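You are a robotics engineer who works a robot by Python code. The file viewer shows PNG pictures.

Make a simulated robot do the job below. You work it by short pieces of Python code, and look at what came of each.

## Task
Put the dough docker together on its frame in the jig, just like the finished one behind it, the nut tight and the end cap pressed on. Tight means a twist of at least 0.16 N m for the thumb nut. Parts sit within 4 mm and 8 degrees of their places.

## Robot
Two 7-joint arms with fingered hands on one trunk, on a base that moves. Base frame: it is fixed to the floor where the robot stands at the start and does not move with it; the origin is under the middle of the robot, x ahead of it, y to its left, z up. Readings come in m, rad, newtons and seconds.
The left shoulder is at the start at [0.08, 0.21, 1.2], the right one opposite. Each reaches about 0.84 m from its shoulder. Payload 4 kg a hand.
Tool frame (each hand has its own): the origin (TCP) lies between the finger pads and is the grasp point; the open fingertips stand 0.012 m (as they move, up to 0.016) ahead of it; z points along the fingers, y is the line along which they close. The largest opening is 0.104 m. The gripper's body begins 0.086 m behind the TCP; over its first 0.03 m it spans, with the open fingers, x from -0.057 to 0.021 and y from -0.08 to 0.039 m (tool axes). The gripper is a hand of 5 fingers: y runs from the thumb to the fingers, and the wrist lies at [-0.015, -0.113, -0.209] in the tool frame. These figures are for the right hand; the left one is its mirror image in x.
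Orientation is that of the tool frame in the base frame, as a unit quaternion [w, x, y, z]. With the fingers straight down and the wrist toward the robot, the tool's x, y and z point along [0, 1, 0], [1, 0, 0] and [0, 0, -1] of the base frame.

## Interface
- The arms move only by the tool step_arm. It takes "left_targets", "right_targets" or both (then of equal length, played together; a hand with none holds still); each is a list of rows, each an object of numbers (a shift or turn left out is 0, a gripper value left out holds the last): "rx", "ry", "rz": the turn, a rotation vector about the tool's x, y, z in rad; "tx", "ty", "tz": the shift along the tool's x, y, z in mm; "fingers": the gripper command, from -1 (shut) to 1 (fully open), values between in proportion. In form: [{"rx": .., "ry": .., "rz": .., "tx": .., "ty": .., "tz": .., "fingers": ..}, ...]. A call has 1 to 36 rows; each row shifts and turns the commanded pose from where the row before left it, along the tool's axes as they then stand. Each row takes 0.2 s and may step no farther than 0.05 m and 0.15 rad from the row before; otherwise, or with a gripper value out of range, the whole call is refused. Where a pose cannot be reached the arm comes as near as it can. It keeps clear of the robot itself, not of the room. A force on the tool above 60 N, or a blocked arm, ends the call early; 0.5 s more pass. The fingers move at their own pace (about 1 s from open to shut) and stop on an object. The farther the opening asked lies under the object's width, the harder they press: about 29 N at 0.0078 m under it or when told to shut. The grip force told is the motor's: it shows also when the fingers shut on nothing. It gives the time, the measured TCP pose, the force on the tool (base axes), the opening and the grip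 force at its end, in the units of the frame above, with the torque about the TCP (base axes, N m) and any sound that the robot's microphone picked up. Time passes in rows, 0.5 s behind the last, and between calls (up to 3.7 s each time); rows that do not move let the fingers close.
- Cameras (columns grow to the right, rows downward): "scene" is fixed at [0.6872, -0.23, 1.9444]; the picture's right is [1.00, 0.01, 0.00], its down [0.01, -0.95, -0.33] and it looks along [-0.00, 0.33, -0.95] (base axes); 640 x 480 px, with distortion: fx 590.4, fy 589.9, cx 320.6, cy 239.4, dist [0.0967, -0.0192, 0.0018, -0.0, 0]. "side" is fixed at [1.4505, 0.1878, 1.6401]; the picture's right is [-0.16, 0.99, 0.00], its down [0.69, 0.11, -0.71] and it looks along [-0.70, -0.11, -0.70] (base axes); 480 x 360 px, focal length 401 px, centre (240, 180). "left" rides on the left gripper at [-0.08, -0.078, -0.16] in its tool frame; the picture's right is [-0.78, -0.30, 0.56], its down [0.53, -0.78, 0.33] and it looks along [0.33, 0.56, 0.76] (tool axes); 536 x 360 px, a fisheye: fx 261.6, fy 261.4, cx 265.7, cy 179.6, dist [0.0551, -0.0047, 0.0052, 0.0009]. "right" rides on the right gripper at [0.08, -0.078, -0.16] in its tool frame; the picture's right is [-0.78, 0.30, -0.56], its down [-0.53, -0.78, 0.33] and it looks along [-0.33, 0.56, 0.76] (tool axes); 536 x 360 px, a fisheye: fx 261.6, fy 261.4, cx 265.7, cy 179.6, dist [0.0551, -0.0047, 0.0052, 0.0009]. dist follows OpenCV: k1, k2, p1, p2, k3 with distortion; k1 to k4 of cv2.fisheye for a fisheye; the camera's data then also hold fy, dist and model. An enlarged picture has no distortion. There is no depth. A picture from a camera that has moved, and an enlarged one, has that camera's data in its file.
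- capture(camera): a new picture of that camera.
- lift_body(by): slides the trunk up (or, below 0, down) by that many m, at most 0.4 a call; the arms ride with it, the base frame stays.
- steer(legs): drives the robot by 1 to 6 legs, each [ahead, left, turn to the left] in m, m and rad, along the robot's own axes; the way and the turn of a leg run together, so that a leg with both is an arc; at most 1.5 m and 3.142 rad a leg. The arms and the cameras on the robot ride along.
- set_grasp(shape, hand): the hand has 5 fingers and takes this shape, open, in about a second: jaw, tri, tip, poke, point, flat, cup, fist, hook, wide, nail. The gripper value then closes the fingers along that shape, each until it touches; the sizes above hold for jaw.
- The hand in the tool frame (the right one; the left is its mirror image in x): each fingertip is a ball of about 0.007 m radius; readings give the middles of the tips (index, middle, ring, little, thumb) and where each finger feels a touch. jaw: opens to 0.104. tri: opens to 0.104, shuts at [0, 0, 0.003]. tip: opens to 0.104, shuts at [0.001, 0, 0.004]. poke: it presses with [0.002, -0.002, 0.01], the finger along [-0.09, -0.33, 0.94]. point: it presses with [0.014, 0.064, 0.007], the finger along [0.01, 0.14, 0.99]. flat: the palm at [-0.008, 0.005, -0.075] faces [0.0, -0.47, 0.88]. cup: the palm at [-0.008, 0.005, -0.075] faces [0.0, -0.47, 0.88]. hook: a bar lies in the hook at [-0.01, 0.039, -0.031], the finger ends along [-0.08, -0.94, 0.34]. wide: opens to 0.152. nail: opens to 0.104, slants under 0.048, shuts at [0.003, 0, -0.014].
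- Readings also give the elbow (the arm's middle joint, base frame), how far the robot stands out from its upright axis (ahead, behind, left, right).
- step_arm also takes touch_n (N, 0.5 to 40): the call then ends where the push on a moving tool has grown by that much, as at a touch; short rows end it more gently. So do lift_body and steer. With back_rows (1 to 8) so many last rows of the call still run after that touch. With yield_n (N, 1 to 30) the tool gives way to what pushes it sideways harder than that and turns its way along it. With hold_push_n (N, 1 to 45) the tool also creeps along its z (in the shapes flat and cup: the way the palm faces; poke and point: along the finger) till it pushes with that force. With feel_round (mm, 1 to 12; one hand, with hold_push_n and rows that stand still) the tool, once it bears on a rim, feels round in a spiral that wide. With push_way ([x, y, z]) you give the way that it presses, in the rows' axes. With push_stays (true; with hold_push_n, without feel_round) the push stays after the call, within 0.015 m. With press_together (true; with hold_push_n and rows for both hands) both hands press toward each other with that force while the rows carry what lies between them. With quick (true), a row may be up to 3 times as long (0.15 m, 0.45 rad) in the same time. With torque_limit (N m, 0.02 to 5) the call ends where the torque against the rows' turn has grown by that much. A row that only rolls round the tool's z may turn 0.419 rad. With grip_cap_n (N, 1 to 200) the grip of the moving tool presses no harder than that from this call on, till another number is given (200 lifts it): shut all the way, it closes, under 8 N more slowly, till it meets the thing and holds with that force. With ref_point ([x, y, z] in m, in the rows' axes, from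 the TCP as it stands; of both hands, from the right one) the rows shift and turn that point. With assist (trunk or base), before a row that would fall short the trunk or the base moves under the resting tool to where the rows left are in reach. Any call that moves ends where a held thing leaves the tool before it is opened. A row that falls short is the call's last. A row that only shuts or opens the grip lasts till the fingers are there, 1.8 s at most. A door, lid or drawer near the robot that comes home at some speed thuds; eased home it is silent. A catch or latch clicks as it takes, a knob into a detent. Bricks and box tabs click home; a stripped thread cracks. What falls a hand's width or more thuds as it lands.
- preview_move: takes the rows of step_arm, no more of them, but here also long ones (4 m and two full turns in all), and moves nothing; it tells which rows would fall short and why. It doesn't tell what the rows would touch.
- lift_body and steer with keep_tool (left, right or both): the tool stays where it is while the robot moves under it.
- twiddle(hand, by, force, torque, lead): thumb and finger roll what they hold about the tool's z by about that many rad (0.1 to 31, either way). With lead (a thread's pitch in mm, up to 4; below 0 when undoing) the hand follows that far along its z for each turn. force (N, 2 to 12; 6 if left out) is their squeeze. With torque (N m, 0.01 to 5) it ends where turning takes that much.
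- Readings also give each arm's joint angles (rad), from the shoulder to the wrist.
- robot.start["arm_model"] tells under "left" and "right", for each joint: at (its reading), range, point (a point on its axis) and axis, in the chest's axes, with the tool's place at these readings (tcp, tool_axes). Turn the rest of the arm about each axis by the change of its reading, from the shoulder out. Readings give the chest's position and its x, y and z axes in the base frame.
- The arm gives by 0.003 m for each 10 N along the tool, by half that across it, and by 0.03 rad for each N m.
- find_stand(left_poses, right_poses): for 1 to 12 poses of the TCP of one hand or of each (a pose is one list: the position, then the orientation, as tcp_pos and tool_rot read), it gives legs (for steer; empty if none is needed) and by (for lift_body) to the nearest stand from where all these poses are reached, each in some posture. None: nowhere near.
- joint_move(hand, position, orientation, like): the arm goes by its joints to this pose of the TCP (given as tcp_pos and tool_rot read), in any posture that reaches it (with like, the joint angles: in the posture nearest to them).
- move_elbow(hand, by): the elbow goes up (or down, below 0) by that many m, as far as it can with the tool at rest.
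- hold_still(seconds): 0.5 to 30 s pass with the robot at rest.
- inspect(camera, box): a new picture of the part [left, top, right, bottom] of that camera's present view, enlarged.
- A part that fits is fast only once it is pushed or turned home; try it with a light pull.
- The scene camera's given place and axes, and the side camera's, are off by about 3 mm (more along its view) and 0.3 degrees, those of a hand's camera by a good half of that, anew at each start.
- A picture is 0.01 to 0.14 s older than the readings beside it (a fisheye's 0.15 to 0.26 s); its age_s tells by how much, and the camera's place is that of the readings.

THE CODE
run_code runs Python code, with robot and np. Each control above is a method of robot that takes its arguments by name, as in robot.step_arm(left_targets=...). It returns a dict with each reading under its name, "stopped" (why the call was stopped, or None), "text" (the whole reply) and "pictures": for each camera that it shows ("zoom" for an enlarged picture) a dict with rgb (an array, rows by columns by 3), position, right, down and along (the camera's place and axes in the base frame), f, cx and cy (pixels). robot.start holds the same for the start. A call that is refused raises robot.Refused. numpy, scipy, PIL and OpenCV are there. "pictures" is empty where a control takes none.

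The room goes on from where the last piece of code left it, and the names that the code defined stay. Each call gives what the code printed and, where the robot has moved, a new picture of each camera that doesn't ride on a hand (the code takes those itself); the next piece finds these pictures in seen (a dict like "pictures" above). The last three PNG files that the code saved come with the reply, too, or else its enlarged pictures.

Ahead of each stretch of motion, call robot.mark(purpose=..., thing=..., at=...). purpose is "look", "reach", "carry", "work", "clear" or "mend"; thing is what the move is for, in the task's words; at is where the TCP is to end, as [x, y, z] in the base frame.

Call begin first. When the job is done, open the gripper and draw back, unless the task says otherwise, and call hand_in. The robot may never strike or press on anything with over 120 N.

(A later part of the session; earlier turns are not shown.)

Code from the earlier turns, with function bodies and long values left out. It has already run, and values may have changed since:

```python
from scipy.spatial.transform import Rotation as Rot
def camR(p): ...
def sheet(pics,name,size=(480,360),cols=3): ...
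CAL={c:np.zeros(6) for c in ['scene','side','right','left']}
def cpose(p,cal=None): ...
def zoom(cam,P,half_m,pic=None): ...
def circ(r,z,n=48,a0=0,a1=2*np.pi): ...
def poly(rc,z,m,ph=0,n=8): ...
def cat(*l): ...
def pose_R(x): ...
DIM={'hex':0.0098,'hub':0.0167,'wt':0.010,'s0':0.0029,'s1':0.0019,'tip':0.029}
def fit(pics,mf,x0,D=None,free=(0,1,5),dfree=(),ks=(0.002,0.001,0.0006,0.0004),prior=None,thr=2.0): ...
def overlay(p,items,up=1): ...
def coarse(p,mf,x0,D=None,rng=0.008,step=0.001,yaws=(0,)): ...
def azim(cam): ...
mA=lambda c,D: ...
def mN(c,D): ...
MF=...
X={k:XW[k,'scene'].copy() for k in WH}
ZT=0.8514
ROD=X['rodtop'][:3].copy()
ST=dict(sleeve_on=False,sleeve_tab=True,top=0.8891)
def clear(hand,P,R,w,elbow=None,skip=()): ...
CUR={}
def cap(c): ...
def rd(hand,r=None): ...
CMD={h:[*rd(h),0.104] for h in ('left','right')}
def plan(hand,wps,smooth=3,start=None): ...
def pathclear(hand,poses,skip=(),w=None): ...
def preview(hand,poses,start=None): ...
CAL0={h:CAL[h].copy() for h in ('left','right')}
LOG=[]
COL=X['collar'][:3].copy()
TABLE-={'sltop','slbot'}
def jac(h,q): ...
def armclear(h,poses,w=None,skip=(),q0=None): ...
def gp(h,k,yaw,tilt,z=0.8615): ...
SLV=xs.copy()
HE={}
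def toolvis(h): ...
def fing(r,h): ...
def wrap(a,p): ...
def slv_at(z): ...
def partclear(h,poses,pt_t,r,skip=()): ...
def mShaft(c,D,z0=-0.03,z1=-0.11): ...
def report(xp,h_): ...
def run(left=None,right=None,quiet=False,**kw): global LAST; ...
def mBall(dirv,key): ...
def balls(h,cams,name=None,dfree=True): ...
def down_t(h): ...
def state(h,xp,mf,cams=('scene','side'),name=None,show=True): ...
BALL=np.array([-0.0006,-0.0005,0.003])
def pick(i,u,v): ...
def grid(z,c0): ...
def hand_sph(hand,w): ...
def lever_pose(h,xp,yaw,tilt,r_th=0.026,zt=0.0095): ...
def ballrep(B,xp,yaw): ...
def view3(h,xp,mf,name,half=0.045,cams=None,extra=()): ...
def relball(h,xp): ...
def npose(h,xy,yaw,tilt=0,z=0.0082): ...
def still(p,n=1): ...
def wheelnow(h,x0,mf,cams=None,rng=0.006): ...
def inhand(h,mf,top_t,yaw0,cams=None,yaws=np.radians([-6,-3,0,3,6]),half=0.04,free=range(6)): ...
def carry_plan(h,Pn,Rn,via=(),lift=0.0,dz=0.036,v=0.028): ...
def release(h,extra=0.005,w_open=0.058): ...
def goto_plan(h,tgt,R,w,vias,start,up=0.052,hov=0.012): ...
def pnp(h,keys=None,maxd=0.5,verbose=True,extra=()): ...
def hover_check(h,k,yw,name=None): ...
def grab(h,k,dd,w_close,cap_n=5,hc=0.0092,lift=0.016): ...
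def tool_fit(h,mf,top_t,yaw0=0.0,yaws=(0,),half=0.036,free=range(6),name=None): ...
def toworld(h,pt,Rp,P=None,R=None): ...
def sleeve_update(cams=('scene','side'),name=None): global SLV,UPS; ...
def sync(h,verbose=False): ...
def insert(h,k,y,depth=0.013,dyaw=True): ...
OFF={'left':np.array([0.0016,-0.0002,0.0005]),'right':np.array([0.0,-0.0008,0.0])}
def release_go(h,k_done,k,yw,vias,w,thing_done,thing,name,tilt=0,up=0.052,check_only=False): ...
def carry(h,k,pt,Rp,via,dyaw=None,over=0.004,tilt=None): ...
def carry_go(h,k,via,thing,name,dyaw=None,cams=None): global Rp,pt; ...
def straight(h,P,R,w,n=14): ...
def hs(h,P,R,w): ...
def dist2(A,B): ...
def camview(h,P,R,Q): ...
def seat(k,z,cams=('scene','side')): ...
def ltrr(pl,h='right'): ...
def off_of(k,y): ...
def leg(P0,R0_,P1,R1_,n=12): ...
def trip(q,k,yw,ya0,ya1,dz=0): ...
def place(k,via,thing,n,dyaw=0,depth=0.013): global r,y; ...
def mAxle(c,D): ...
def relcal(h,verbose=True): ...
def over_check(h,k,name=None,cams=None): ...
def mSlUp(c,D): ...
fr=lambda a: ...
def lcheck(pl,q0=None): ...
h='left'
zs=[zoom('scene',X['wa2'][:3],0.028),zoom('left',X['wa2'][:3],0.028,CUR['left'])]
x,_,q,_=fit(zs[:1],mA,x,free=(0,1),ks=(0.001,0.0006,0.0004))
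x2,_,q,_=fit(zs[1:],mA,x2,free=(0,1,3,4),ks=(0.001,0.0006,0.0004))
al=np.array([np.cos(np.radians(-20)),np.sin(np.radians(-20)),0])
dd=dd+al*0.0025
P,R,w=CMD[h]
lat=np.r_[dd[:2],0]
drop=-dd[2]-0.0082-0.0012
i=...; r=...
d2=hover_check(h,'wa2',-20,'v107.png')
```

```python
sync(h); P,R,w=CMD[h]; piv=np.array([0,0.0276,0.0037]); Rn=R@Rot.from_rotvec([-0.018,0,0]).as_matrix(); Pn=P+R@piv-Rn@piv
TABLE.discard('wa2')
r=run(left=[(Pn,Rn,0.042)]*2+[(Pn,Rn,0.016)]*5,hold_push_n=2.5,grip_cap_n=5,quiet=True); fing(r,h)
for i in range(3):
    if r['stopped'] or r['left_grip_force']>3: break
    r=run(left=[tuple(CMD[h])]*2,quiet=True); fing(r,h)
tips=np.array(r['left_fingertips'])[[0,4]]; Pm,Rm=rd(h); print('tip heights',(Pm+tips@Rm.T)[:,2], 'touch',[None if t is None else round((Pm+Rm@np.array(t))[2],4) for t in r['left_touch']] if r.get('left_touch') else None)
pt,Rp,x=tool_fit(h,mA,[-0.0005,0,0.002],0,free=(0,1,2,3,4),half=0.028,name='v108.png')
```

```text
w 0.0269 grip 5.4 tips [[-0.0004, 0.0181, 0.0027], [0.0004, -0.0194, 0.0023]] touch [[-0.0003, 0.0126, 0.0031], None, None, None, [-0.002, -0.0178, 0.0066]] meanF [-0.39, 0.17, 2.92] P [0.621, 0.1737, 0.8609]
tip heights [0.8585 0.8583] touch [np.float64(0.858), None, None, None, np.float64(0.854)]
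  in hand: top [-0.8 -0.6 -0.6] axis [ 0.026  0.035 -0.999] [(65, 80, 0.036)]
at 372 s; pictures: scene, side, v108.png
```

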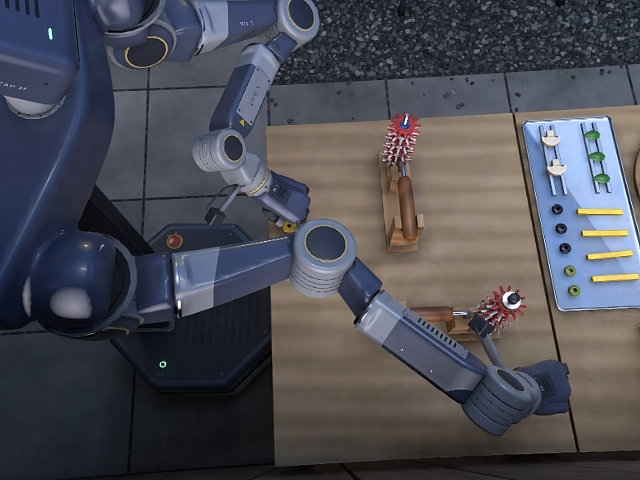

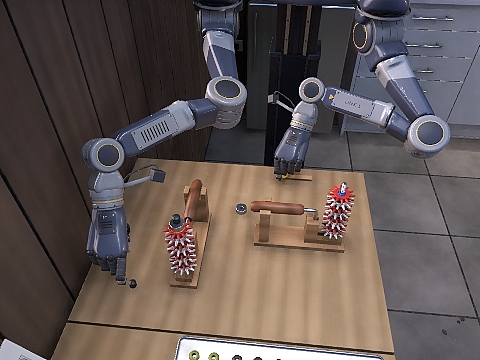

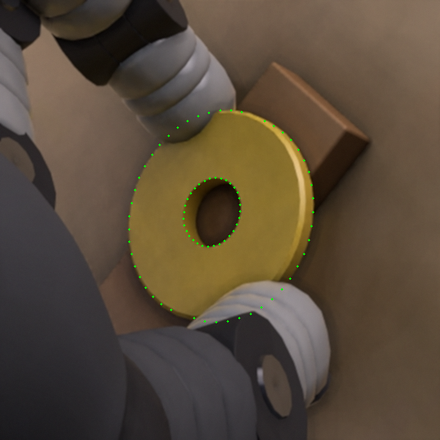

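```python
sync(h); P,R,w=CMD[h]
robot.mark(purpose='carry',thing='washer',at=[0.830,0.305,1.04])
r=run(left=still([(P+[0,0,0.008*a],R,w) for a in (1,2)],1),quiet=True); fing(r,h)
pt,Rp,x=tool_fit(h,mA,[-0.0005,-0.0005,0.0005],0,free=(0,1,2,3,4),half=0.028,name='v109.png')
zs=[zoom('left',x[:3],0.028,CUR['left']),zoom('scene',x[:3],0.028)]; pnp(h,keys=['nut'],extra=['rodflat']); print(np.degrees(toworld(h,pt,Rp)[3:5]))
```

```text
w 0.0268 grip 4.8 tips [[-0.0004, 0.0181, 0.0027], [0.0004, -0.0194, 0.0023]] touch [[-0.0003, 0.0135, 0.0032], None, None, None, [0.0003, -0.0135, 0.002]] meanF None P [0.6217, 0.1747, 0.8767]
  in hand: top [-0.6 -0.4 -0.2] axis [ 0.03   0.023 -0.999] [(64, 80, 0.045)]
 pnp left [ 0.7  0.   2.7 -0.4  0.3  1.1] sd [2.5 2.5 2.5 1.2 1.2 1.2] 
[-1.4596  0.7923]
at 373 s; pictures: scene, side, v109.png
```

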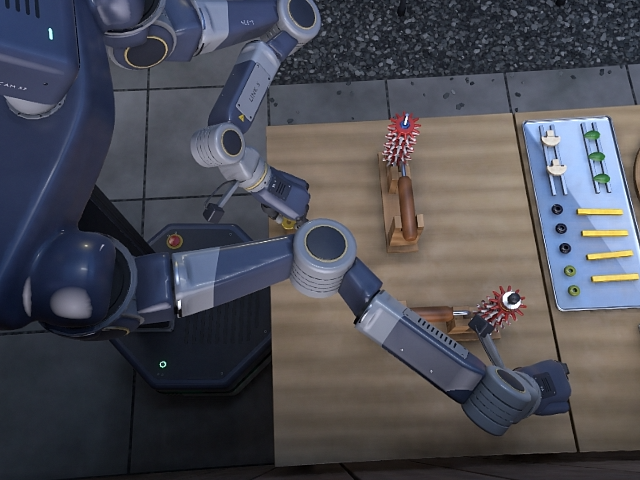

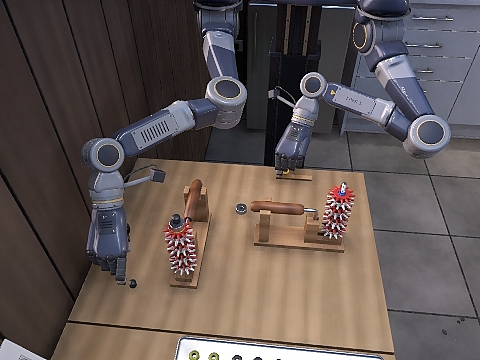

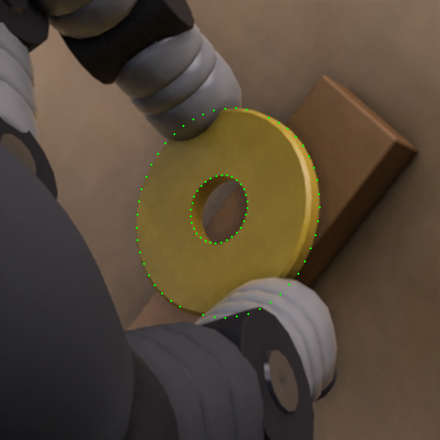

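```python
sleeve_update(); RT=X['rodflat'][:3].copy(); print(RT)
def to_tip(h,pt,Rp,hgt,over,dy,via,v=0.028,level=True):
    sync(h); Rm=rd(h)[1]; A=Rot.from_euler('z',dy,degrees=True).as_matrix()
    if level:
        a=A@Rm@Rp[:,2]; c=np.cross(a,[0,0,1]); A=Rot.from_rotvec(c).as_matrix()@A
    Ra=A@Rm; Rn=A@CMD[h][1]; Pn=RT+[0,0,over]-Ra@(pt+Rp@[0,0,-hgt])-OFF[h]; rv=Rot.from_matrix(A).as_rotvec()
    wps=[(CMD[h][0]+[0,0,0.008],None,None,0.008)]+[(np.array(a[0],float),Rot.from_rotvec(rv*a[1]).as_matrix()@CMD[h][1],None,v) for a in via]
    u=(wps[-1][0]-Pn)*[1,1,0]; u/=np.linalg.norm(u)
    wps+=[(Pn+u*0.04+[0,0,0.02],Rn,None,v),(Pn+[0,0,0.014],Rn,None,0.018),(Pn,Rn,None,0.007)]
    return still(plan(h,wps),2),Pn
def tip_check(h,mf,hgt,name,cams,half=0.026,free=(0,1,2,3,4)):
    global pt,Rp
    cap(h); CAL[h]=CAL0[h].copy(); pnp(h,extra=['rodflat'])
    z=zoom(h,slv_at(1.023),0.04,CUR[h]); xw=coarse(z,MF['R4'],XR4,rng=0.003,step=0.0003); xw,_,q,_=fit([z],MF['R4'],xw,free=(0,1),ks=(0.0008,0.0005,0.0004)); print('  top wheel seen off',np.round((xw-XR4)[:2]*1000,2),q)
    xe=toworld(h,pt,Rp,*toolvis(h)); p2,R2,x=tool_fit(h,mf,pt,xe[5],free=free,half=half,yaws=np.radians([-6,-3,0,3,6]) if 5 in free else (0,))
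    zs=[zoom(c,x[:3],half,CUR[c] if c in('left','right') else None) for c in cams]
    u=x[:3]-LOG[-1]['C']; u/=np.linalg.norm(u); best=None
    for s in (0,1.2,-1.2,2.4,-2.4,3.6):
        y,_,q,_=fit(zs,mf,x+np.r_[u*s*1e-3,0,0,0],free=(0,1,2,3,4),ks=(0.0010,0.0007,0.0005,0.0004),prior=lambda y:(y[3:5]-x[3:5])*8); sc=sum(a[0] for a in q)
        if best is None or sc>best[0]+2: best=(sc,y,q)
    _,y,q=best
    for nm,a in (('mono',x),('stereo',y)):
        b=a[:3]+pose_R(a)@[0,0,-hgt]; print(' ',nm,'bottom - rod tip mm',np.round((b-RT)*1000,2),'tilt',np.round(np.degrees(a[3:5]),1),q if nm=='stereo' else '')
    sheet([overlay(z,[(mf,y,DIM),(mAxle,SLV,DIM)]) for z in zs],name,size=(500,420),cols=3)
    return y
XR4,_=seat('R4',1.023)
pl,Pn=to_tip(h,pt+[0.0003,0.0003,0.001],Rp,0.003,0.005,-25,[([0.645,0.19,0.94],0.2),([0.735,0.26,1.06],0.7)])
far=[p for p in pl if np.hypot(*(p[0]-Pn)[:2])>0.002]; pv=preview(h,pl); pc=pathclear(h,far,w=0.027); qc=partclear(h,far,pt+[0,0,0.003],0.014); print(lcheck(pl)[1],pc,qc,pv[:30],Pn)
if pv.startswith('every') and pc[0]>3 and qc[0]>4:
    robot.mark(purpose='carry',thing='washer',at=list(map(float,Pn)))
    r=run(left=pl); fing(r,h)
    y=tip_check(h,mA,0.003,'v110.png',('left','scene','side'))
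```

```text
sleeve top [ 0.58 -1.  ] yaw 50.8 tilt [0.64 0.27] [(18, 48, 0.086), (19, 48, 0.089)] rod [ 0.28 -0.17] [(24, 24, 0.037), (16, 24, 0.108)]
[0.8315 0.3047 1.0532]
  seat R4 top z 1.0253 expected 1.023 off [ 1.1 -0. ] yaw 49.3 [(50, 144, 0.143), (46, 144, 0.172)]
n 20 margin 0.23 j4 err 0 to right arm 78 (np.float64(4.8), 'rod', 17, 20) elbow [0.59 0.6  1.12] q [ 0.8   1.38 -1.08  1.7   1.39 -1.4   0.01] (np.float64(16.7), 'rod', 14, 15) (18.0, 'rod', 14) every row is in reach
left fin [0.8302 0.3051 1.0616]
t=377.0 stopped=None
 left: P=[0.8307 0.3051 1.0606] P-cmd=[ 0.5  0.  -1. ] rot-cmd=[ 5.6 -0.7  4.7] F=[-1.4, 0.7, -0.4] w=0.0211 grip=4.9 elbow=[0.5877, 0.5996, 1.1193]
  > left_touch: [[-0.0014, 0.0132, 0.0046], -, -, -, [0.0006, -0.0132, 0.0034]]
  w 0.0211 grip 4.9 tips [[-0.001, 0.0172, 0.0033], [-0.0013, -0.0185, 0.0029]] touch [[-0.0014, 0.0132, 0.0046], None, None, None, [0.0006, -0.0132, 0.0034]] meanF [0.04, -0.09, 0.08] P [0.8307, 0.3051, 1.0606]
 pnp left [ 0.7  0.   2.7 -0.4  0.3  1.1] sd [2.5 2.5 2.5 1.2 1.2 1.2] 
  top wheel seen off [-1.8   1.32] [(41, 144, 0.171)]
  in hand: top [-0.9 -1.2 -0.1] axis [ 0.017  0.035 -0.999] [(67, 80, 0.042)]
  mono bottom - rod tip mm [-1.94  0.12  5.54] tilt [ 1.3 -0.3] 
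  stereo bottom - rod tip mm [0.69 0.16 2.53] tilt [ 2.3 -5.3] [(34, 80, 0.124), (38, 80, 0.146), (32, 80, 0.138)]
at 377 s; pictures: scene, side, v110.png
```

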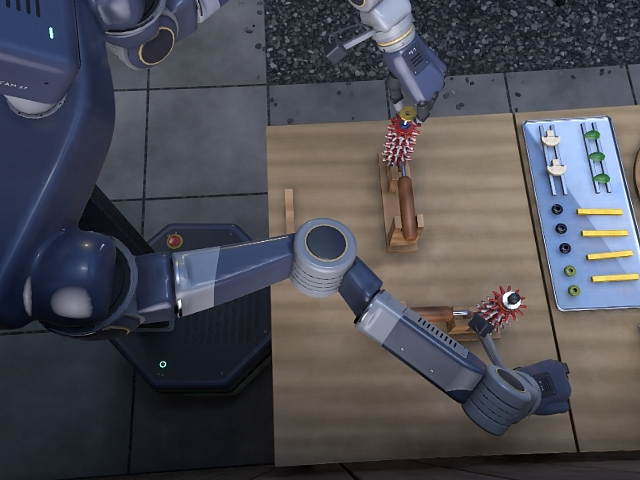

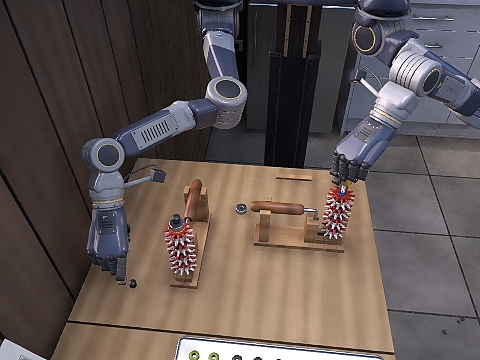

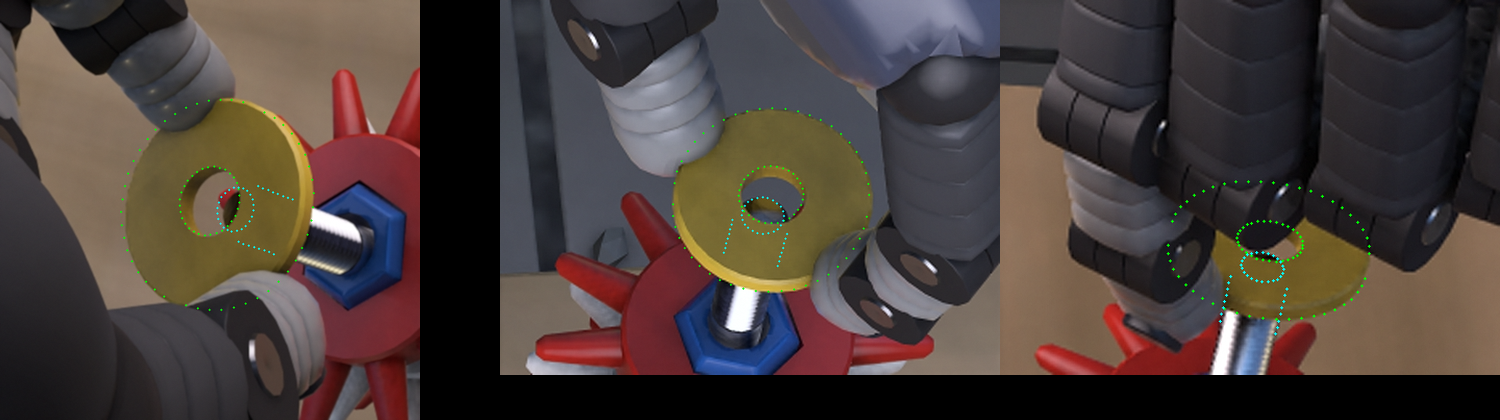

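```python
SLV[:2]=ROD[:2]+[0.00046,-0.00082]; SLV[3:6]=np.radians([0.5,0.2,46.0])
zs=[zoom(c,slv_at(1.023),0.04) for c in ('scene','side')]
XR4,_,q,_=fit(zs,MF['R4'],np.r_[slv_at(1.0229)+[0.0003,-0.0001,0],0,0,np.radians(45.7)],free=(0,1,5),ks=(0.0008,0.0005,0.0004)); print(np.round(XR4,4),np.degrees(XR4[5]),q)
def wheelcal(h):
    z=zoom(h,XR4[:3],0.04,CUR[h]); xw=coarse(z,MF['R4'],XR4,rng=0.003,step=0.0003); xw,_,q,_=fit([z],MF['R4'],xw,free=(0,1),ks=(0.0008,0.0005,0.0004)); d=xw[:3]-XR4[:3]
    good=q[0][0]>=30; print('  top wheel seen off',np.round(d[:2]*1000,2),q,good)
    if good: CAL[h]=CAL[h]+np.r_[0,0,0,camR(CUR[h])@(-d)]; LOG[-1]['C']=LOG[-1]['C']-d
    return z
def tip_check(h,mf,hgt,name,cams,half=0.026,free=(0,1,2,3,4),wheel=True):
    global pt,Rp
    pnp(h,extra=['rodflat'],verbose=False)
    if wheel: wheelcal(h)
    xe=toworld(h,pt,Rp,*toolvis(h)); p2,R2,x=tool_fit(h,mf,pt,xe[5],free=free,half=half,yaws=np.radians([-6,-3,0,3,6]) if 5 in free else (0,))
    zs=[zoom(c,x[:3],half,CUR[c] if c in('left','right') else None) for c in cams]
    u=x[:3]-LOG[-1]['C']; u/=np.linalg.norm(u); best=None
    for s in (0,1.2,-1.2,2.4,-2.4,3.6,4.8):
        y,_,q,_=fit(zs,mf,x+np.r_[u*s*1e-3,0,0,0],free=(0,1,2),ks=(0.0008,0.0005,0.0004)); sc=sum(a[0] for a in q)
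        if best is None or sc>best[0]+2: best=(sc,y,q)
    _,y,q=best
    for nm,a in (('mono',x),('stereo',y)):
        b=a[:3]+pose_R(a)@[0,0,-hgt]; print(' ',nm,'bottom - rod tip mm',np.round((b-RT)*1000,2),'tilt',np.round(np.degrees(a[3:5]),1),q if nm=='stereo' else '')
    sheet([overlay(z,[(mf,y,DIM),(mAxle,SLV,DIM),(MF['R4'],XR4,DIM)]) for z in zs],name,size=(500,420),cols=3)
    return y
y=tip_check(h,mA,0.003,'v110.png',('left','scene','side'))
zs=[zoom(c,y[:3],0.026) for c in ('scene','side')]; y2,_,q,_=fit(zs,mA,y,free=(0,1,2,3,4),ks=(0.001,0.0006,0.0004)); print('scene+side',np.round((y2[:3]+pose_R(y2)@[0,0,-0.003]-RT)*1000,2),np.degrees(y2[3:5]),q)
```

```text
[0.832  0.3039 1.0229 0.     0.     0.7973] 45.6816302886197 [(111, 144, 0.077), (104, 144, 0.077)]
  top wheel seen off [-1.17  0.01] [(96, 144, 0.063)] True
  in hand: top [-1.  -1.2 -0.1] axis [ 0.017  0.035 -0.999] [(68, 80, 0.042)]
  mono bottom - rod tip mm [-0.8   0.11  5.57] tilt [ 1.3 -0.3] 
  stereo bottom - rod tip mm [-0.79  0.15  5.45] tilt [ 1.3 -0.3] [(66, 80, 0.042), (17, 80, 0.156), (26, 80, 0.136)]
scene+side [-0.9   0.35  5.33] [2.6321 0.2824] [(18, 80, 0.11), (34, 80, 0.078)]
at 377 s; pictures: v110.png
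```

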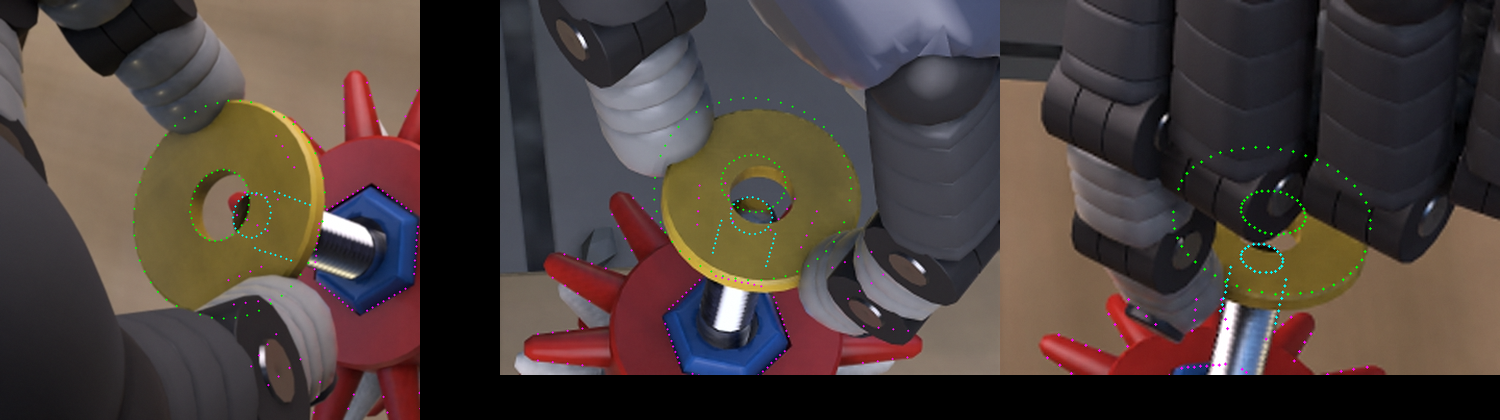

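```python
zs=[zoom('left',y[:3],0.026,CUR['left'])]+[zoom(c,y[:3],0.026) for c in ('scene','side')]
u=y[:3]-LOG[-1]['C']; u/=np.linalg.norm(u); res=[]
for s in (1.5,2.5,3.5,4.5):
    a,D,q,_=fit(zs,mA,y+np.r_[u*s*1e-3,0,0,0],free=(0,1,2,3,4),dfree=('wa_o','wa_i'),ks=(0.0006,0.0005,0.0004),prior=lambda v:(v[3:5]-y[3:5])*20)
    res.append((sum(t[0] for t in q),a,D)); print(s,np.round((a[:3]+pose_R(a)@[0,0,-0.003]-RT)*1000,2),np.round(np.degrees(a[3:5]),1),round(D['wa_o']*1000,2),round(D['wa_i']*1000,2),q)
_,ya,D=max(res,key=lambda t:t[0])
sheet([overlay(z,[(mA,ya,D),(mAxle,SLV,DIM)]) for z in zs],'v110.png',size=(500,420),cols=3)
```

```text
1.5 [0.28 0.17 4.01] [ 0.8 -0.1] 13.78 4.6 [(66, 80, 0.025), (16, 80, 0.209), (18, 80, 0.172)]
2.5 [ 0.85 -0.08  3.19] [ 1.3 -2.6] 13.54 4.46 [(41, 80, 0.122), (32, 80, 0.162), (34, 80, 0.06)]
3.5 [ 0.8  -0.15  2.99] [ 1.3 -1.1] 13.75 4.55 [(20, 80, 0.248), (65, 80, 0.056), (20, 80, 0.163)]
4.5 [1.73 0.24 2.11] [ 1.4 -1.8] 13.75 4.59 [(60, 80, 0.052), (20, 80, 0.168), (20, 80, 0.136)]
at 377 s; pictures: v110.png
```

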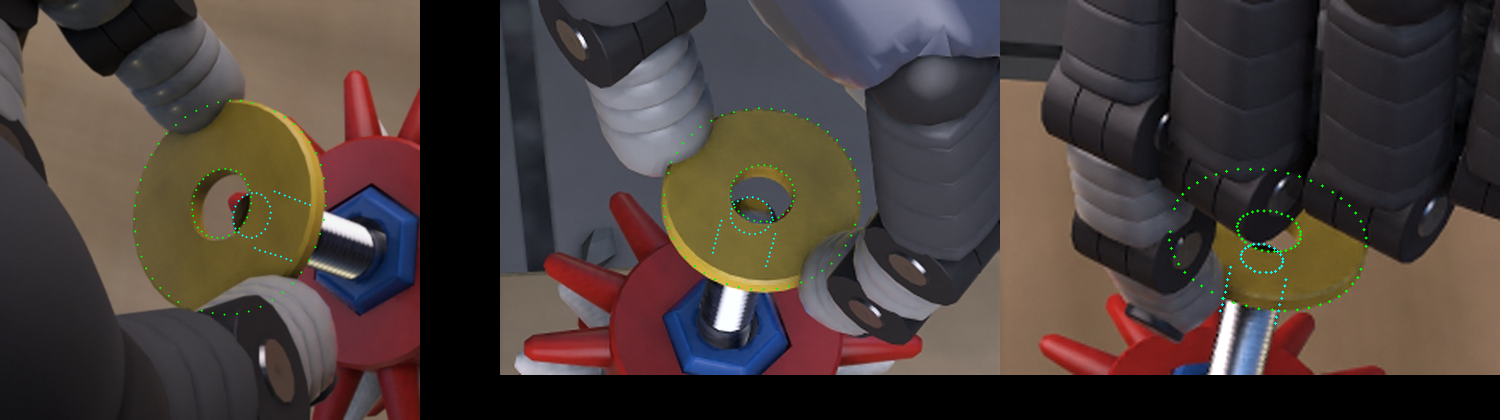

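```python
sync(h); P,R,w=CMD[h]; Pn=P+[-0.0007,0.0001,0]; ax=(X['rodflat'][:3]-COL); ax/=ax[2]
rows=[(Pn,R,w),(Pn-ax*0.002,R,w)]+[(Pn-ax*(0.0031+d),R,w) for d in (0.001,0.003,0.006,0.010,0.014,0.018)]
r=run(left=rows,touch_n=2,quiet=True); fing(r,h); print(r['left_ft_force'])
cap('left'); cap('scene'); sheet([zoom('left',RT-[0,0,0.012],0.03,CUR['left']),zoom('scene',RT-[0,0,0.012],0.03)],'v111.png',size=(500,420),cols=2)
```

```text
w 0.0211 grip 4.9 tips [[-0.001, 0.0172, 0.0033], [-0.0004, -0.0193, 0.0031]] touch [[-0.0015, 0.0129, 0.0045], None, None, None, [-0.0002, -0.0127, 0.0032]] meanF None P [0.8289, 0.3052, 1.0398]
[-0.9, -0.8, 0.2]
at 379 s; pictures: scene, side, v111.png
```

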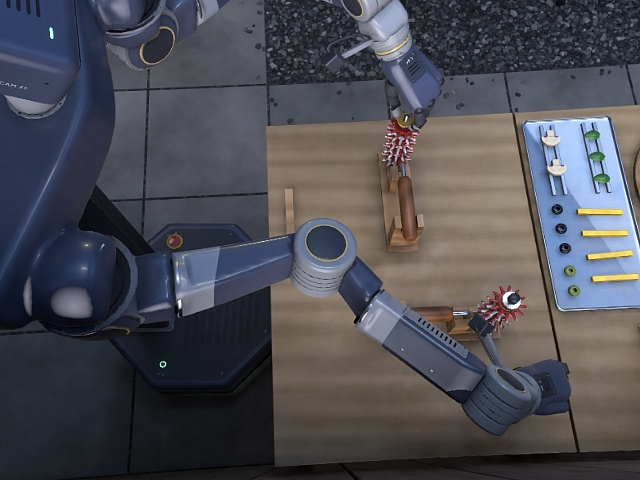

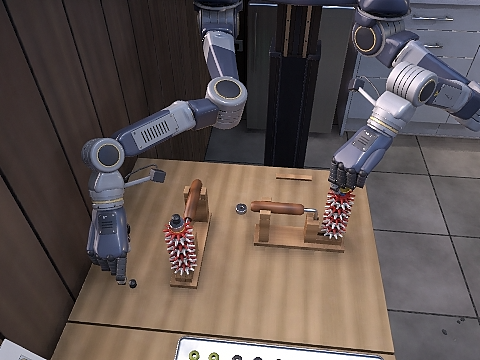

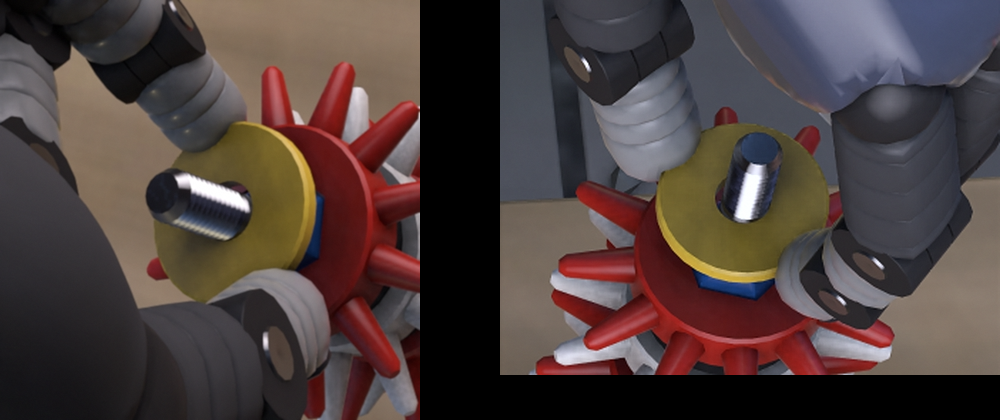

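```python
sync(h); P,R,w=CMD[h]; rl=[(P,R,0.042)]
YN=np.degrees(X['nut'][5])+15-120
T,Rn=gp(h,'nut',YN,0,ZT+0.0082); T=T-OFF[h]
fr=lambda a:Rot.from_rotvec(Rot.from_matrix(Rn@R.T).as_rotvec()*a).as_matrix()@R
pl=still(plan(h,[(P+[0,0,0.03],None,None,0.018),(np.array([0.775,0.27,1.07]),fr(0.3),None,0.03),(np.array([0.738,0.17,0.96]),fr(0.9),None,0.032),(T+[-0.008,0.01,0.05],Rn,None,0.03),(T+[0,0,0.026],Rn,None,0.018),(T+[0,0,0.016],Rn,None,0.008)],start=rl[-1]),2)
far=[p for p in pl if np.hypot(*(p[0]-P)[:2])>0.004]; pc=pathclear(h,far); pv=preview(h,rl+pl); print(YN,lcheck(pl)[1],pc,clear(h,T,Rn,0.042),armclear(h,pl)[0],pv[:150])
if pv.startswith('every') and pc[0]>5:
    robot.mark(purpose='clear',thing='washer',at=list(map(float,P+[0,0,0.03])))
    r=run(left=rl,quiet=True)
    robot.mark(purpose='reach',thing='thumb nut',at=list(map(float,T)))
    r=run(left=pl); fing(r,h)
    cap(h); CAL[h]=CAL0[h].copy()
    zs=[zoom(h,X['nut'][:3],0.03,CUR[h])]+[zoom(c,RT-[0,0,0.022],0.035) for c in ('scene','side')]
    sheet([overlay(zs[0],[(mN,X['nut'],DIM)])]+zs[1:],'v112.png',size=(500,420),cols=3)
```

```text
-85.8132366755761 n 19 margin 0.56 j6 err 0 to right arm 63 (np.float64(10.0), 'stack', 0, 19) elbow [0.65 0.46 1.04] q [ 0.26  1.09 -1.36  1.42  1.34 -1.1  -0.47] (np.float64(19.9), 'rod', 0, 17) (np.float64(0.013307625428755927), 'jig') (40, 'stack', 16) every row is in reach
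left fingertips at the last pose, as now bent (base frame): [[0.765, 0.059, 0.874], [0.773, 0.08, 0.935], [0.789, 0.083, 0.942],
t=384.6 stopped=None
 left: P=[0.7644 0.0765 0.8774] P-cmd=[ 0.   0.3 -0.7] rot-cmd=[1.9 2.1 1. ] F=[-0.2, -0.1, 0.2] w=0.0396 grip=0.2 elbow=[0.6432, 0.4622, 1.0445]
  w 0.0396 grip 0.2 tips [[0.0006, 0.0281, 0.0039], [0.0001, -0.0286, 0.0029]] touch None meanF [-0.43, -0.21, 0.02] P [0.7644, 0.0765, 0.8774]
at 385 s; pictures: scene, side, v112.png
```

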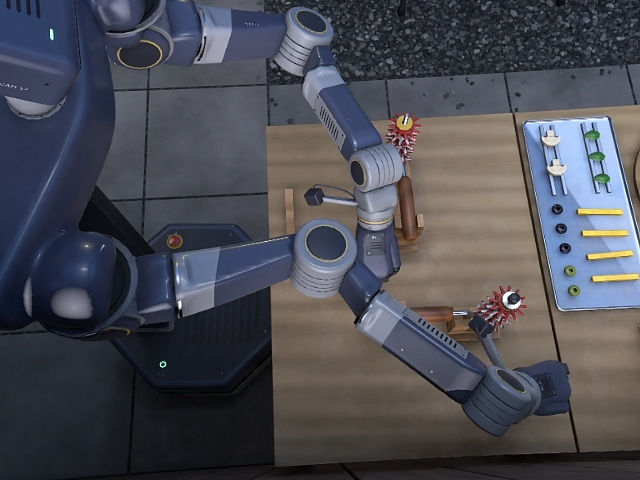

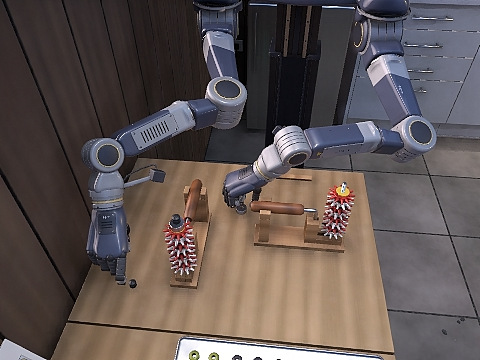

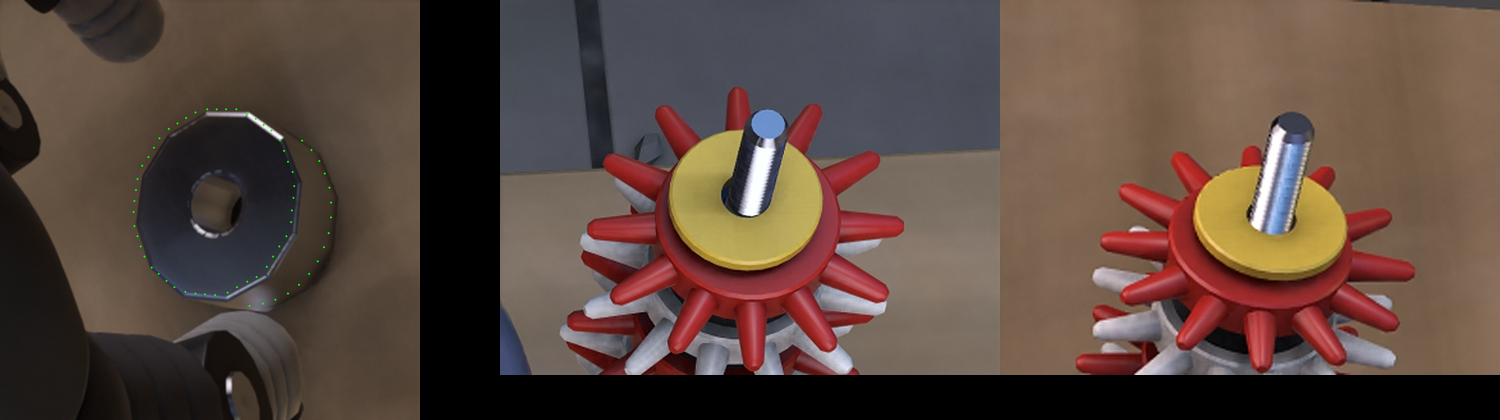

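```python
zs=[zoom(c,RT-[0,0,0.025],0.03) for c in ('scene','side')]
XW,D,q,_=fit(zs,mA,np.r_[RT[:2],1.0282,0,0,0],free=(0,1,2,3,4),ks=(0.001,0.0006,0.0004)); print('washer',np.round(XW[:3],4),np.round(np.degrees(XW[3:5]),1),q)
DIM['nu_t']=0.0137; DIM['nu_b']=0.0044
def mN(c,D):
    a=azim(c); P,T=poly(D['nu_o'],-D['nu_h']+0.0003,12,n=3); an=np.arctan2(P[:,1],P[:,0]); near=np.cos(an-a)>0.25
    P2,T2=poly(D['nu_o'],-0.0005,12,n=3); far=np.cos(np.arctan2(P2[:,1],P2[:,0])-a)<0.2
    return cat((P2[far],T2[far]),(P[near],T[near]),poly(D['nu_t'],0,12,n=2),circ(D['nu_b'],0,16))
MF['nut']=mN
z=zoom(h,X['nut'][:3],0.024,CUR[h]); x=coarse(z,mN,X['nut'],rng=0.002,step=0.0002,yaws=np.radians([-3,0,3]))
x,D,q,_=fit([z],mN,x,free=(0,1,5),dfree=('nu_o','nu_t','nu_b'),ks=(0.0005,0.0004,0.0003)); print(np.round((x-X['nut'])[:3]*1000,2),np.degrees(x[5]),{k:round(D[k]*1000,2) for k in ('nu_o','nu_t','nu_b')},q)
pc=dict(CUR[h]); pc['cam']=h; Rc,C=cpose(pc); Rt=Rc.T@HE[h][1]; Pt=C-Rt@HE[h][0]; c=Pt+Rt@BALL
dd=np.r_[x[:2],ZT]-c; print('dd',np.round(dd*1000,2),'in tool',np.round(Rt.T@dd*1000,2),'vis-read',np.round((Pt-rd(h)[0])*1000,1),'yaw',np.degrees(np.arctan2(Rt[1,1],Rt[0,1])))
sheet([overlay(z,[(mN,x,D)],up=2)],'v113.png',size=(700,700),cols=1)
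```

```text
washer [0.8305 0.3051 1.028 ] [ 0.5 -0.5] [(47, 80, 0.12), (54, 80, 0.081)]
[-0.55  0.9   0.  ] 19.03469087785895 {'nu_o': np.float64(14.53), 'nu_t': np.float64(13.63), 'nu_b': np.float64(4.33)} [(60, 75, 0.057)]
dd [ -0.2    1.93 -22.35] in tool [-0.06 -1.91 22.35] vis-read [ 1.2 -1.5 -0.7] yaw -85.78895427842112
at 385 s; pictures: v113.png
```

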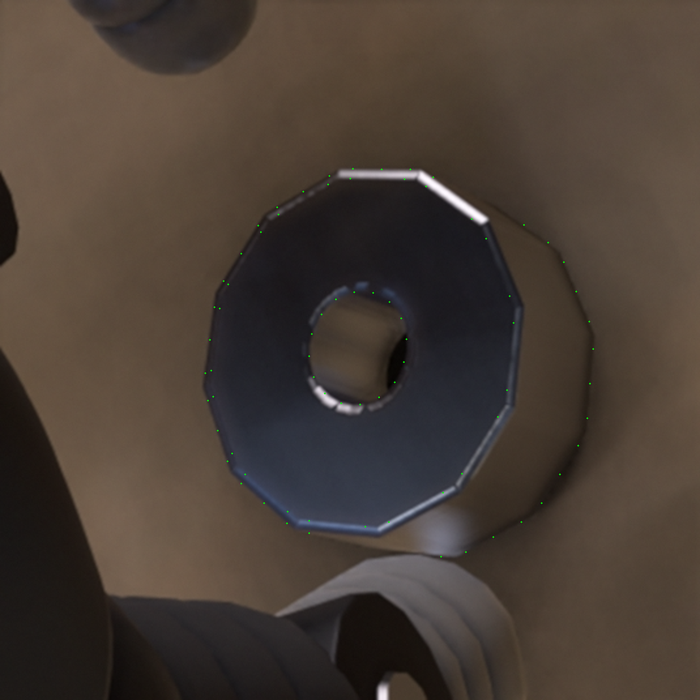

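```python
DIM.update({k:D[k] for k in ('nu_o','nu_t','nu_b')}); X['nut'][5]=x[5]; ST['top']=1.0235
sync(h); P,R,w=CMD[h]; lat=np.array([0.0002,0.0013,0]); drop=0.0142
r=run(left=[(P+lat*a-[0,0,drop*b],R,w) for a,b in ((0.8,0.4),(1,0.8),(1,1))],quiet=True)
for i in range(3):
    r=run(left=[tuple(CMD[h])]*(3 if i==0 else 2),hold_push_n=2.5,quiet=True)
    if r['stopped'] or r['left_ft_force'][2]>1.2: break
print(i,r['left_ft_force']); fing(r,h)
TABLE.discard('nut'); P,R,w=CMD[h]
r=run(left=[(P,R,0.017)]*5,hold_push_n=2.5,grip_cap_n=6,quiet=True); fing(r,h)
for i in range(3):
    if r['stopped'] or r['left_grip_force']>3.6: break
    r=run(left=[tuple(CMD[h])]*2,quiet=True); fing(r,h)
P,R,w=CMD[h]
robot.mark(purpose='carry',thing='thumb nut',at=[0.830,0.305,1.065])
r=run(left=still([(P+[0,0,0.008*a],R,w) for a in (1,2)],1),quiet=True); fing(r,h)
pt,Rp,x=tool_fit(h,mN,[-0.0005,-0.0005,-0.001],X['nut'][5],yaws=np.radians([-4,0,4]),half=0.028,name='v114.png')
```

```text
0 [-0.3, -0.5, 3.0]
  w 0.0401 grip 0.0 tips [[0.0006, 0.0281, 0.0039], [0.0001, -0.0286, 0.0029]] touch [[-0.0036, 0.0312, 0.0115], None, None, None, [-0.004, -0.0333, 0.012]] meanF [0.17, 0.17, 1.3] P [0.7657, 0.076, 0.862]
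  w 0.0224 grip 6.3 tips [[0.0, 0.0187, 0.0035], [-0.0003, -0.0186, 0.0032]] touch [[-0.001, 0.0159, 0.0056], None, None, None, [-0.0004, -0.0134, 0.0034]] meanF [0.28, -0.58, 2.27] P [0.7653, 0.0757, 0.862]
  w 0.0224 grip 5.7 tips [[0.0, 0.0187, 0.0035], [-0.0003, -0.0186, 0.0032]] touch [[0.0005, 0.0132, 0.004], None, None, None, [0.0, -0.0143, 0.0031]] meanF None P [0.7649, 0.078, 0.8785]
Traceback (most recent call last):
  File "code83", line 24, in tool_fit
    x,_,q,_=fit([z],mf,x,free=free,ks=(0.0012,0.0008,0.0005,0.0004),prior=lambda y:np.r_[y[3:5]*0.5,(y[2]-x0[2])*40])
            ~~~^^^^^^^^^^^^^^^^^^^^^^^^^^^^^^^^^^^^^^^^^^^^^^^^^^^^^^^^^^^^^^^^^^^^^^^^^^^^^^^^^^^^^^^^^^^^^^^^^^^^^^
  File "code9", line 94, in fit
    s=least_squares(f,np.zeros(len(free)+len(dfree)),loss='cauchy',f_scale=max(k*250,0.08))
  File "code9", line 91, in f
    y,E=un(v); r=[resid(p,mf,y,E,m) for p,m in zip(pics,ms)]+[v*1e-3]
                  ~~~~~^^^^^^^^^^^^
  File "code9", line 80, in resid
    P,_=model_pts(p,mf,x,D,cal); return (((pj(p,P,cal)-m['q'])*m['n']).sum(1)/m['sc']*1000)[m['ok']]
                                           ~~~~~~~~~~~^~~~~~~
ValueError: operands could not be broadcast together with shapes (75,2) (76,2)
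at 389 s; pictures: scene, side, 1837_zoom.png
```

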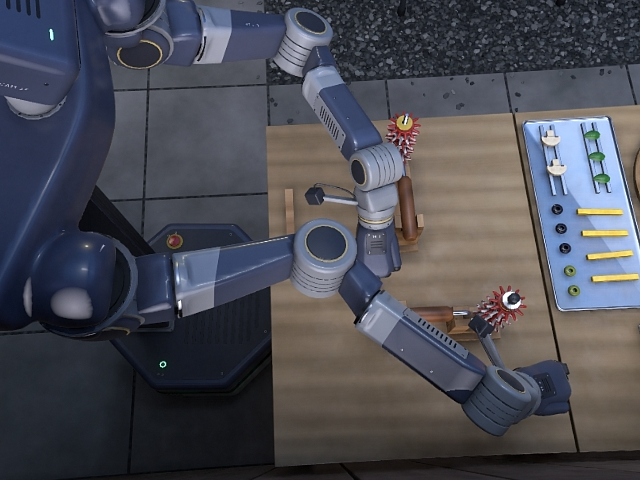

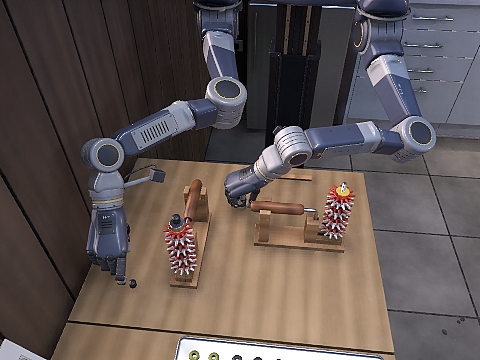

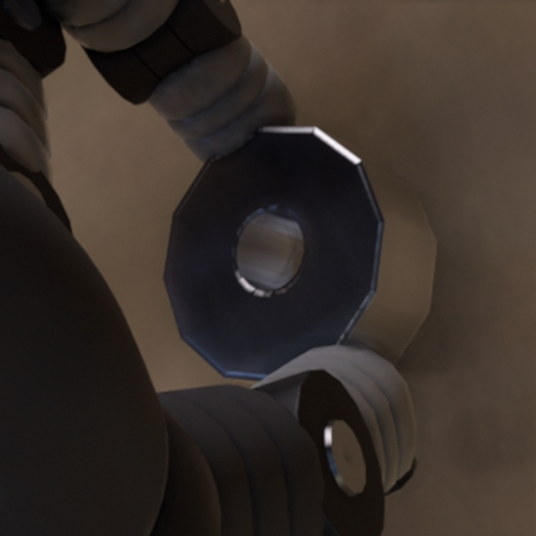

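```python
_NA=[]
def mN(c,D):
    a=azim(c); old=[b for b in _NA if abs(wrap(a-b,2*np.pi))<0.2]
    if old: a=old[0]
    else: _NA.append(a)
    P,T=poly(D['nu_o'],-D['nu_h']+0.0003,12,n=3); an=np.arctan2(P[:,1],P[:,0]); near=np.sort(np.argsort(-np.cos(an-a))[:14])
    P2,T2=poly(D['nu_o'],-0.0005,12,n=3); far=np.sort(np.argsort(np.cos(an-a))[:19])
    return cat((P2[far],T2[far]),(P[near],T[near]),poly(D['nu_t'],0,12,n=2),circ(D['nu_b'],0,16))
MF['nut']=mN
pt,Rp,x=tool_fit(h,mN,[-0.0005,-0.0005,-0.001],X['nut'][5],yaws=np.radians([-4,0,4]),half=0.024,name='v114.png'); print(np.degrees(toworld(h,pt,Rp)[3:6]))
sync(h); P,R,w=CMD[h]; xr,_,q,_=fit([zoom(c,RT,0.03) for c in ('scene','side')],MF['rodflat'],X['rodflat'],free=(0,1),ks=(0.001,0.0006,0.0004)); X['rodflat']=xr; RT=xr[:3].copy(); print(RT,q)
for dy in (45,65,85,95):
    pl,Pn=to_tip(h,pt,Rp,0.012,0.005,dy,[([0.755,0.09,0.915],0.0),([0.735,0.175,0.97],0.15),([0.755,0.26,1.07],0.7)])
    far=[p for p in pl if np.hypot(*(p[0]-Pn)[:2])>0.002]; pv=preview(h,pl); print(dy,lcheck(pl)[1],pathclear(h,far,w=0.027),partclear(h,far,pt+[0,0,0.012],0.015),pv[:60].split('\n')[0])
```

```text
in hand: top [-1.5 -0.2 -1.3] axis [-0.007  0.004 -1.   ] [(53, 73, 0.042)]
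[ 0.2331 -0.373  18.8071]
[0.8311 0.3047 1.0532] [(24, 24, 0.042), (18, 24, 0.083)]
45 n 22 margin 0.51 j6 err 0 to right arm 65 (np.float64(9.0), 'rod', 19, 22) elbow [0.59 0.59 1.12] q [ 0.79  1.39 -1.05  1.68  1.38 -1.45  0.09] (np.float64(21.5), 'rod', 16, 17) (16.6, 'rod', 16) every row is in reach
65 n 23 margin 0.43 j6 err 0 to right arm 65 (np.float64(8.8), 'rod', 20, 23) elbow [0.6  0.59 1.13] q [ 0.77  1.42 -1.09  1.79  1.17 -1.51  0.53] (np.float64(20.8), 'rod', 17, 18) (17.1, 'rod', 17) every row is in reach
85 n 26 margin 0.26 j6 err 0 to right arm 65 (np.float64(8.8), 'rod', 23, 26) elbow [0.61 0.58 1.15] q [ 0.69  1.46 -1.13  1.83  1.01 -1.66  0.94] (np.float64(20.3), 'rod', 20, 21) (16.9, 'rod', 20) every row is in reach
95 n 27 margin 0.15 j6 err 0 to right arm 65 (np.float64(8.8), 'rod', 24, 27) elbow [0.63 0.56 1.15] q [ 0.63  1.48 -1.15  1.82  0.95 -1.77  1.13] (np.float64(20.1), 'rod', 21, 22) (17.1, 'rod', 21) every row is in reach
at 389 s; pictures: scene, side, v114.png
```

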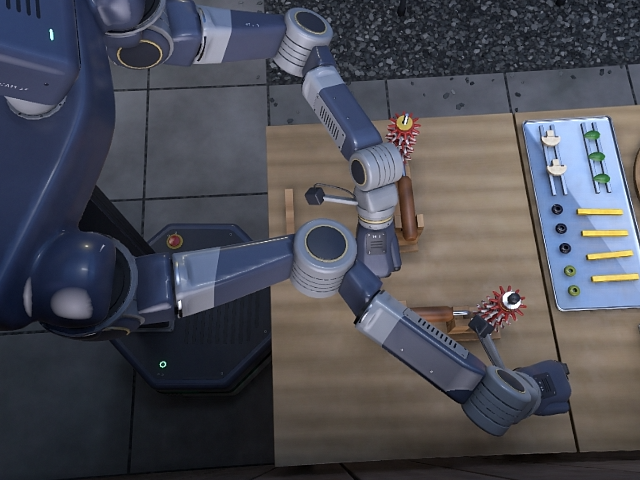

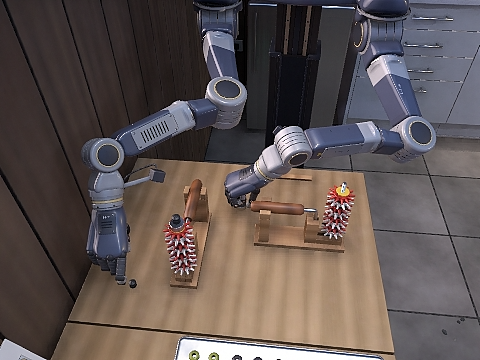

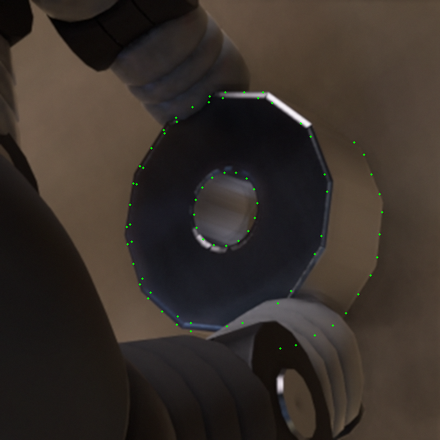

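```python
pl,Pn=to_tip(h,pt+[0.0004,0.0004,0.0008],Rp,0.012,0.005,75,[([0.755,0.09,0.915],0.0),([0.735,0.175,0.97],0.15),([0.755,0.26,1.07],0.7)])
pv=preview(h,pl); print(lcheck(pl)[1],pv[:30])
if pv.startswith('every'):
    robot.mark(purpose='carry',thing='thumb nut',at=list(map(float,Pn)))
    r=run(left=pl); fing(r,h)
    y=tip_check(h,mN,0.012,'v115.png',('left','scene','side'),free=range(6))
```

```text
n 25 margin 0.35 j6 err 0 to right arm 65 (np.float64(9.1), 'rod', 22, 25) elbow [0.6  0.58 1.14] q [ 0.73  1.45 -1.11  1.82  1.08 -1.58  0.75] every row is in reach
left fin
t=394.4 stopped=None
 left: P=[0.8301 0.3055 1.0684] P-cmd=[ 0.6 -0.5 -0.8] rot-cmd=[-0.1  1.7 -1.2] F=[0.7, 0.3, -0.8] w=0.0228 grip=6.1 elbow=[0.6025, 0.5866, 1.1415]
  > left_touch: [[0.0006, 0.015, 0.0035], -, -, -, [-0.0007, -0.0131, 0.0032]]
  w 0.0228 grip 6.1 tips [[0.0, 0.0187, 0.0035], [-0.0017, -0.0191, 0.0027]] touch [[0.0006, 0.015, 0.0035], None, None, None, [-0.0007, -0.0131, 0.0032]] meanF [0.11, 0.09, -0.79] P [0.8301, 0.3055, 1.0684]
  top wheel seen off [-0.45 -0.32] [(59, 144, 0.086)] True
  in hand: top [-1.8  0.   1.9] axis [-0.026  0.003 -1.   ] [(57, 73, 0.062)]
  mono bottom - rod tip mm [ 0.34 -0.52  1.37] tilt [ 1.  -0.3] 
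  stereo bottom - rod tip mm [-0.65 -1.11  2.8 ] tilt [ 1.  -0.3] [(41, 73, 0.111), (47, 73, 0.104), (19, 73, 0.143)]
at 394 s; pictures: scene, side, v115.png
```

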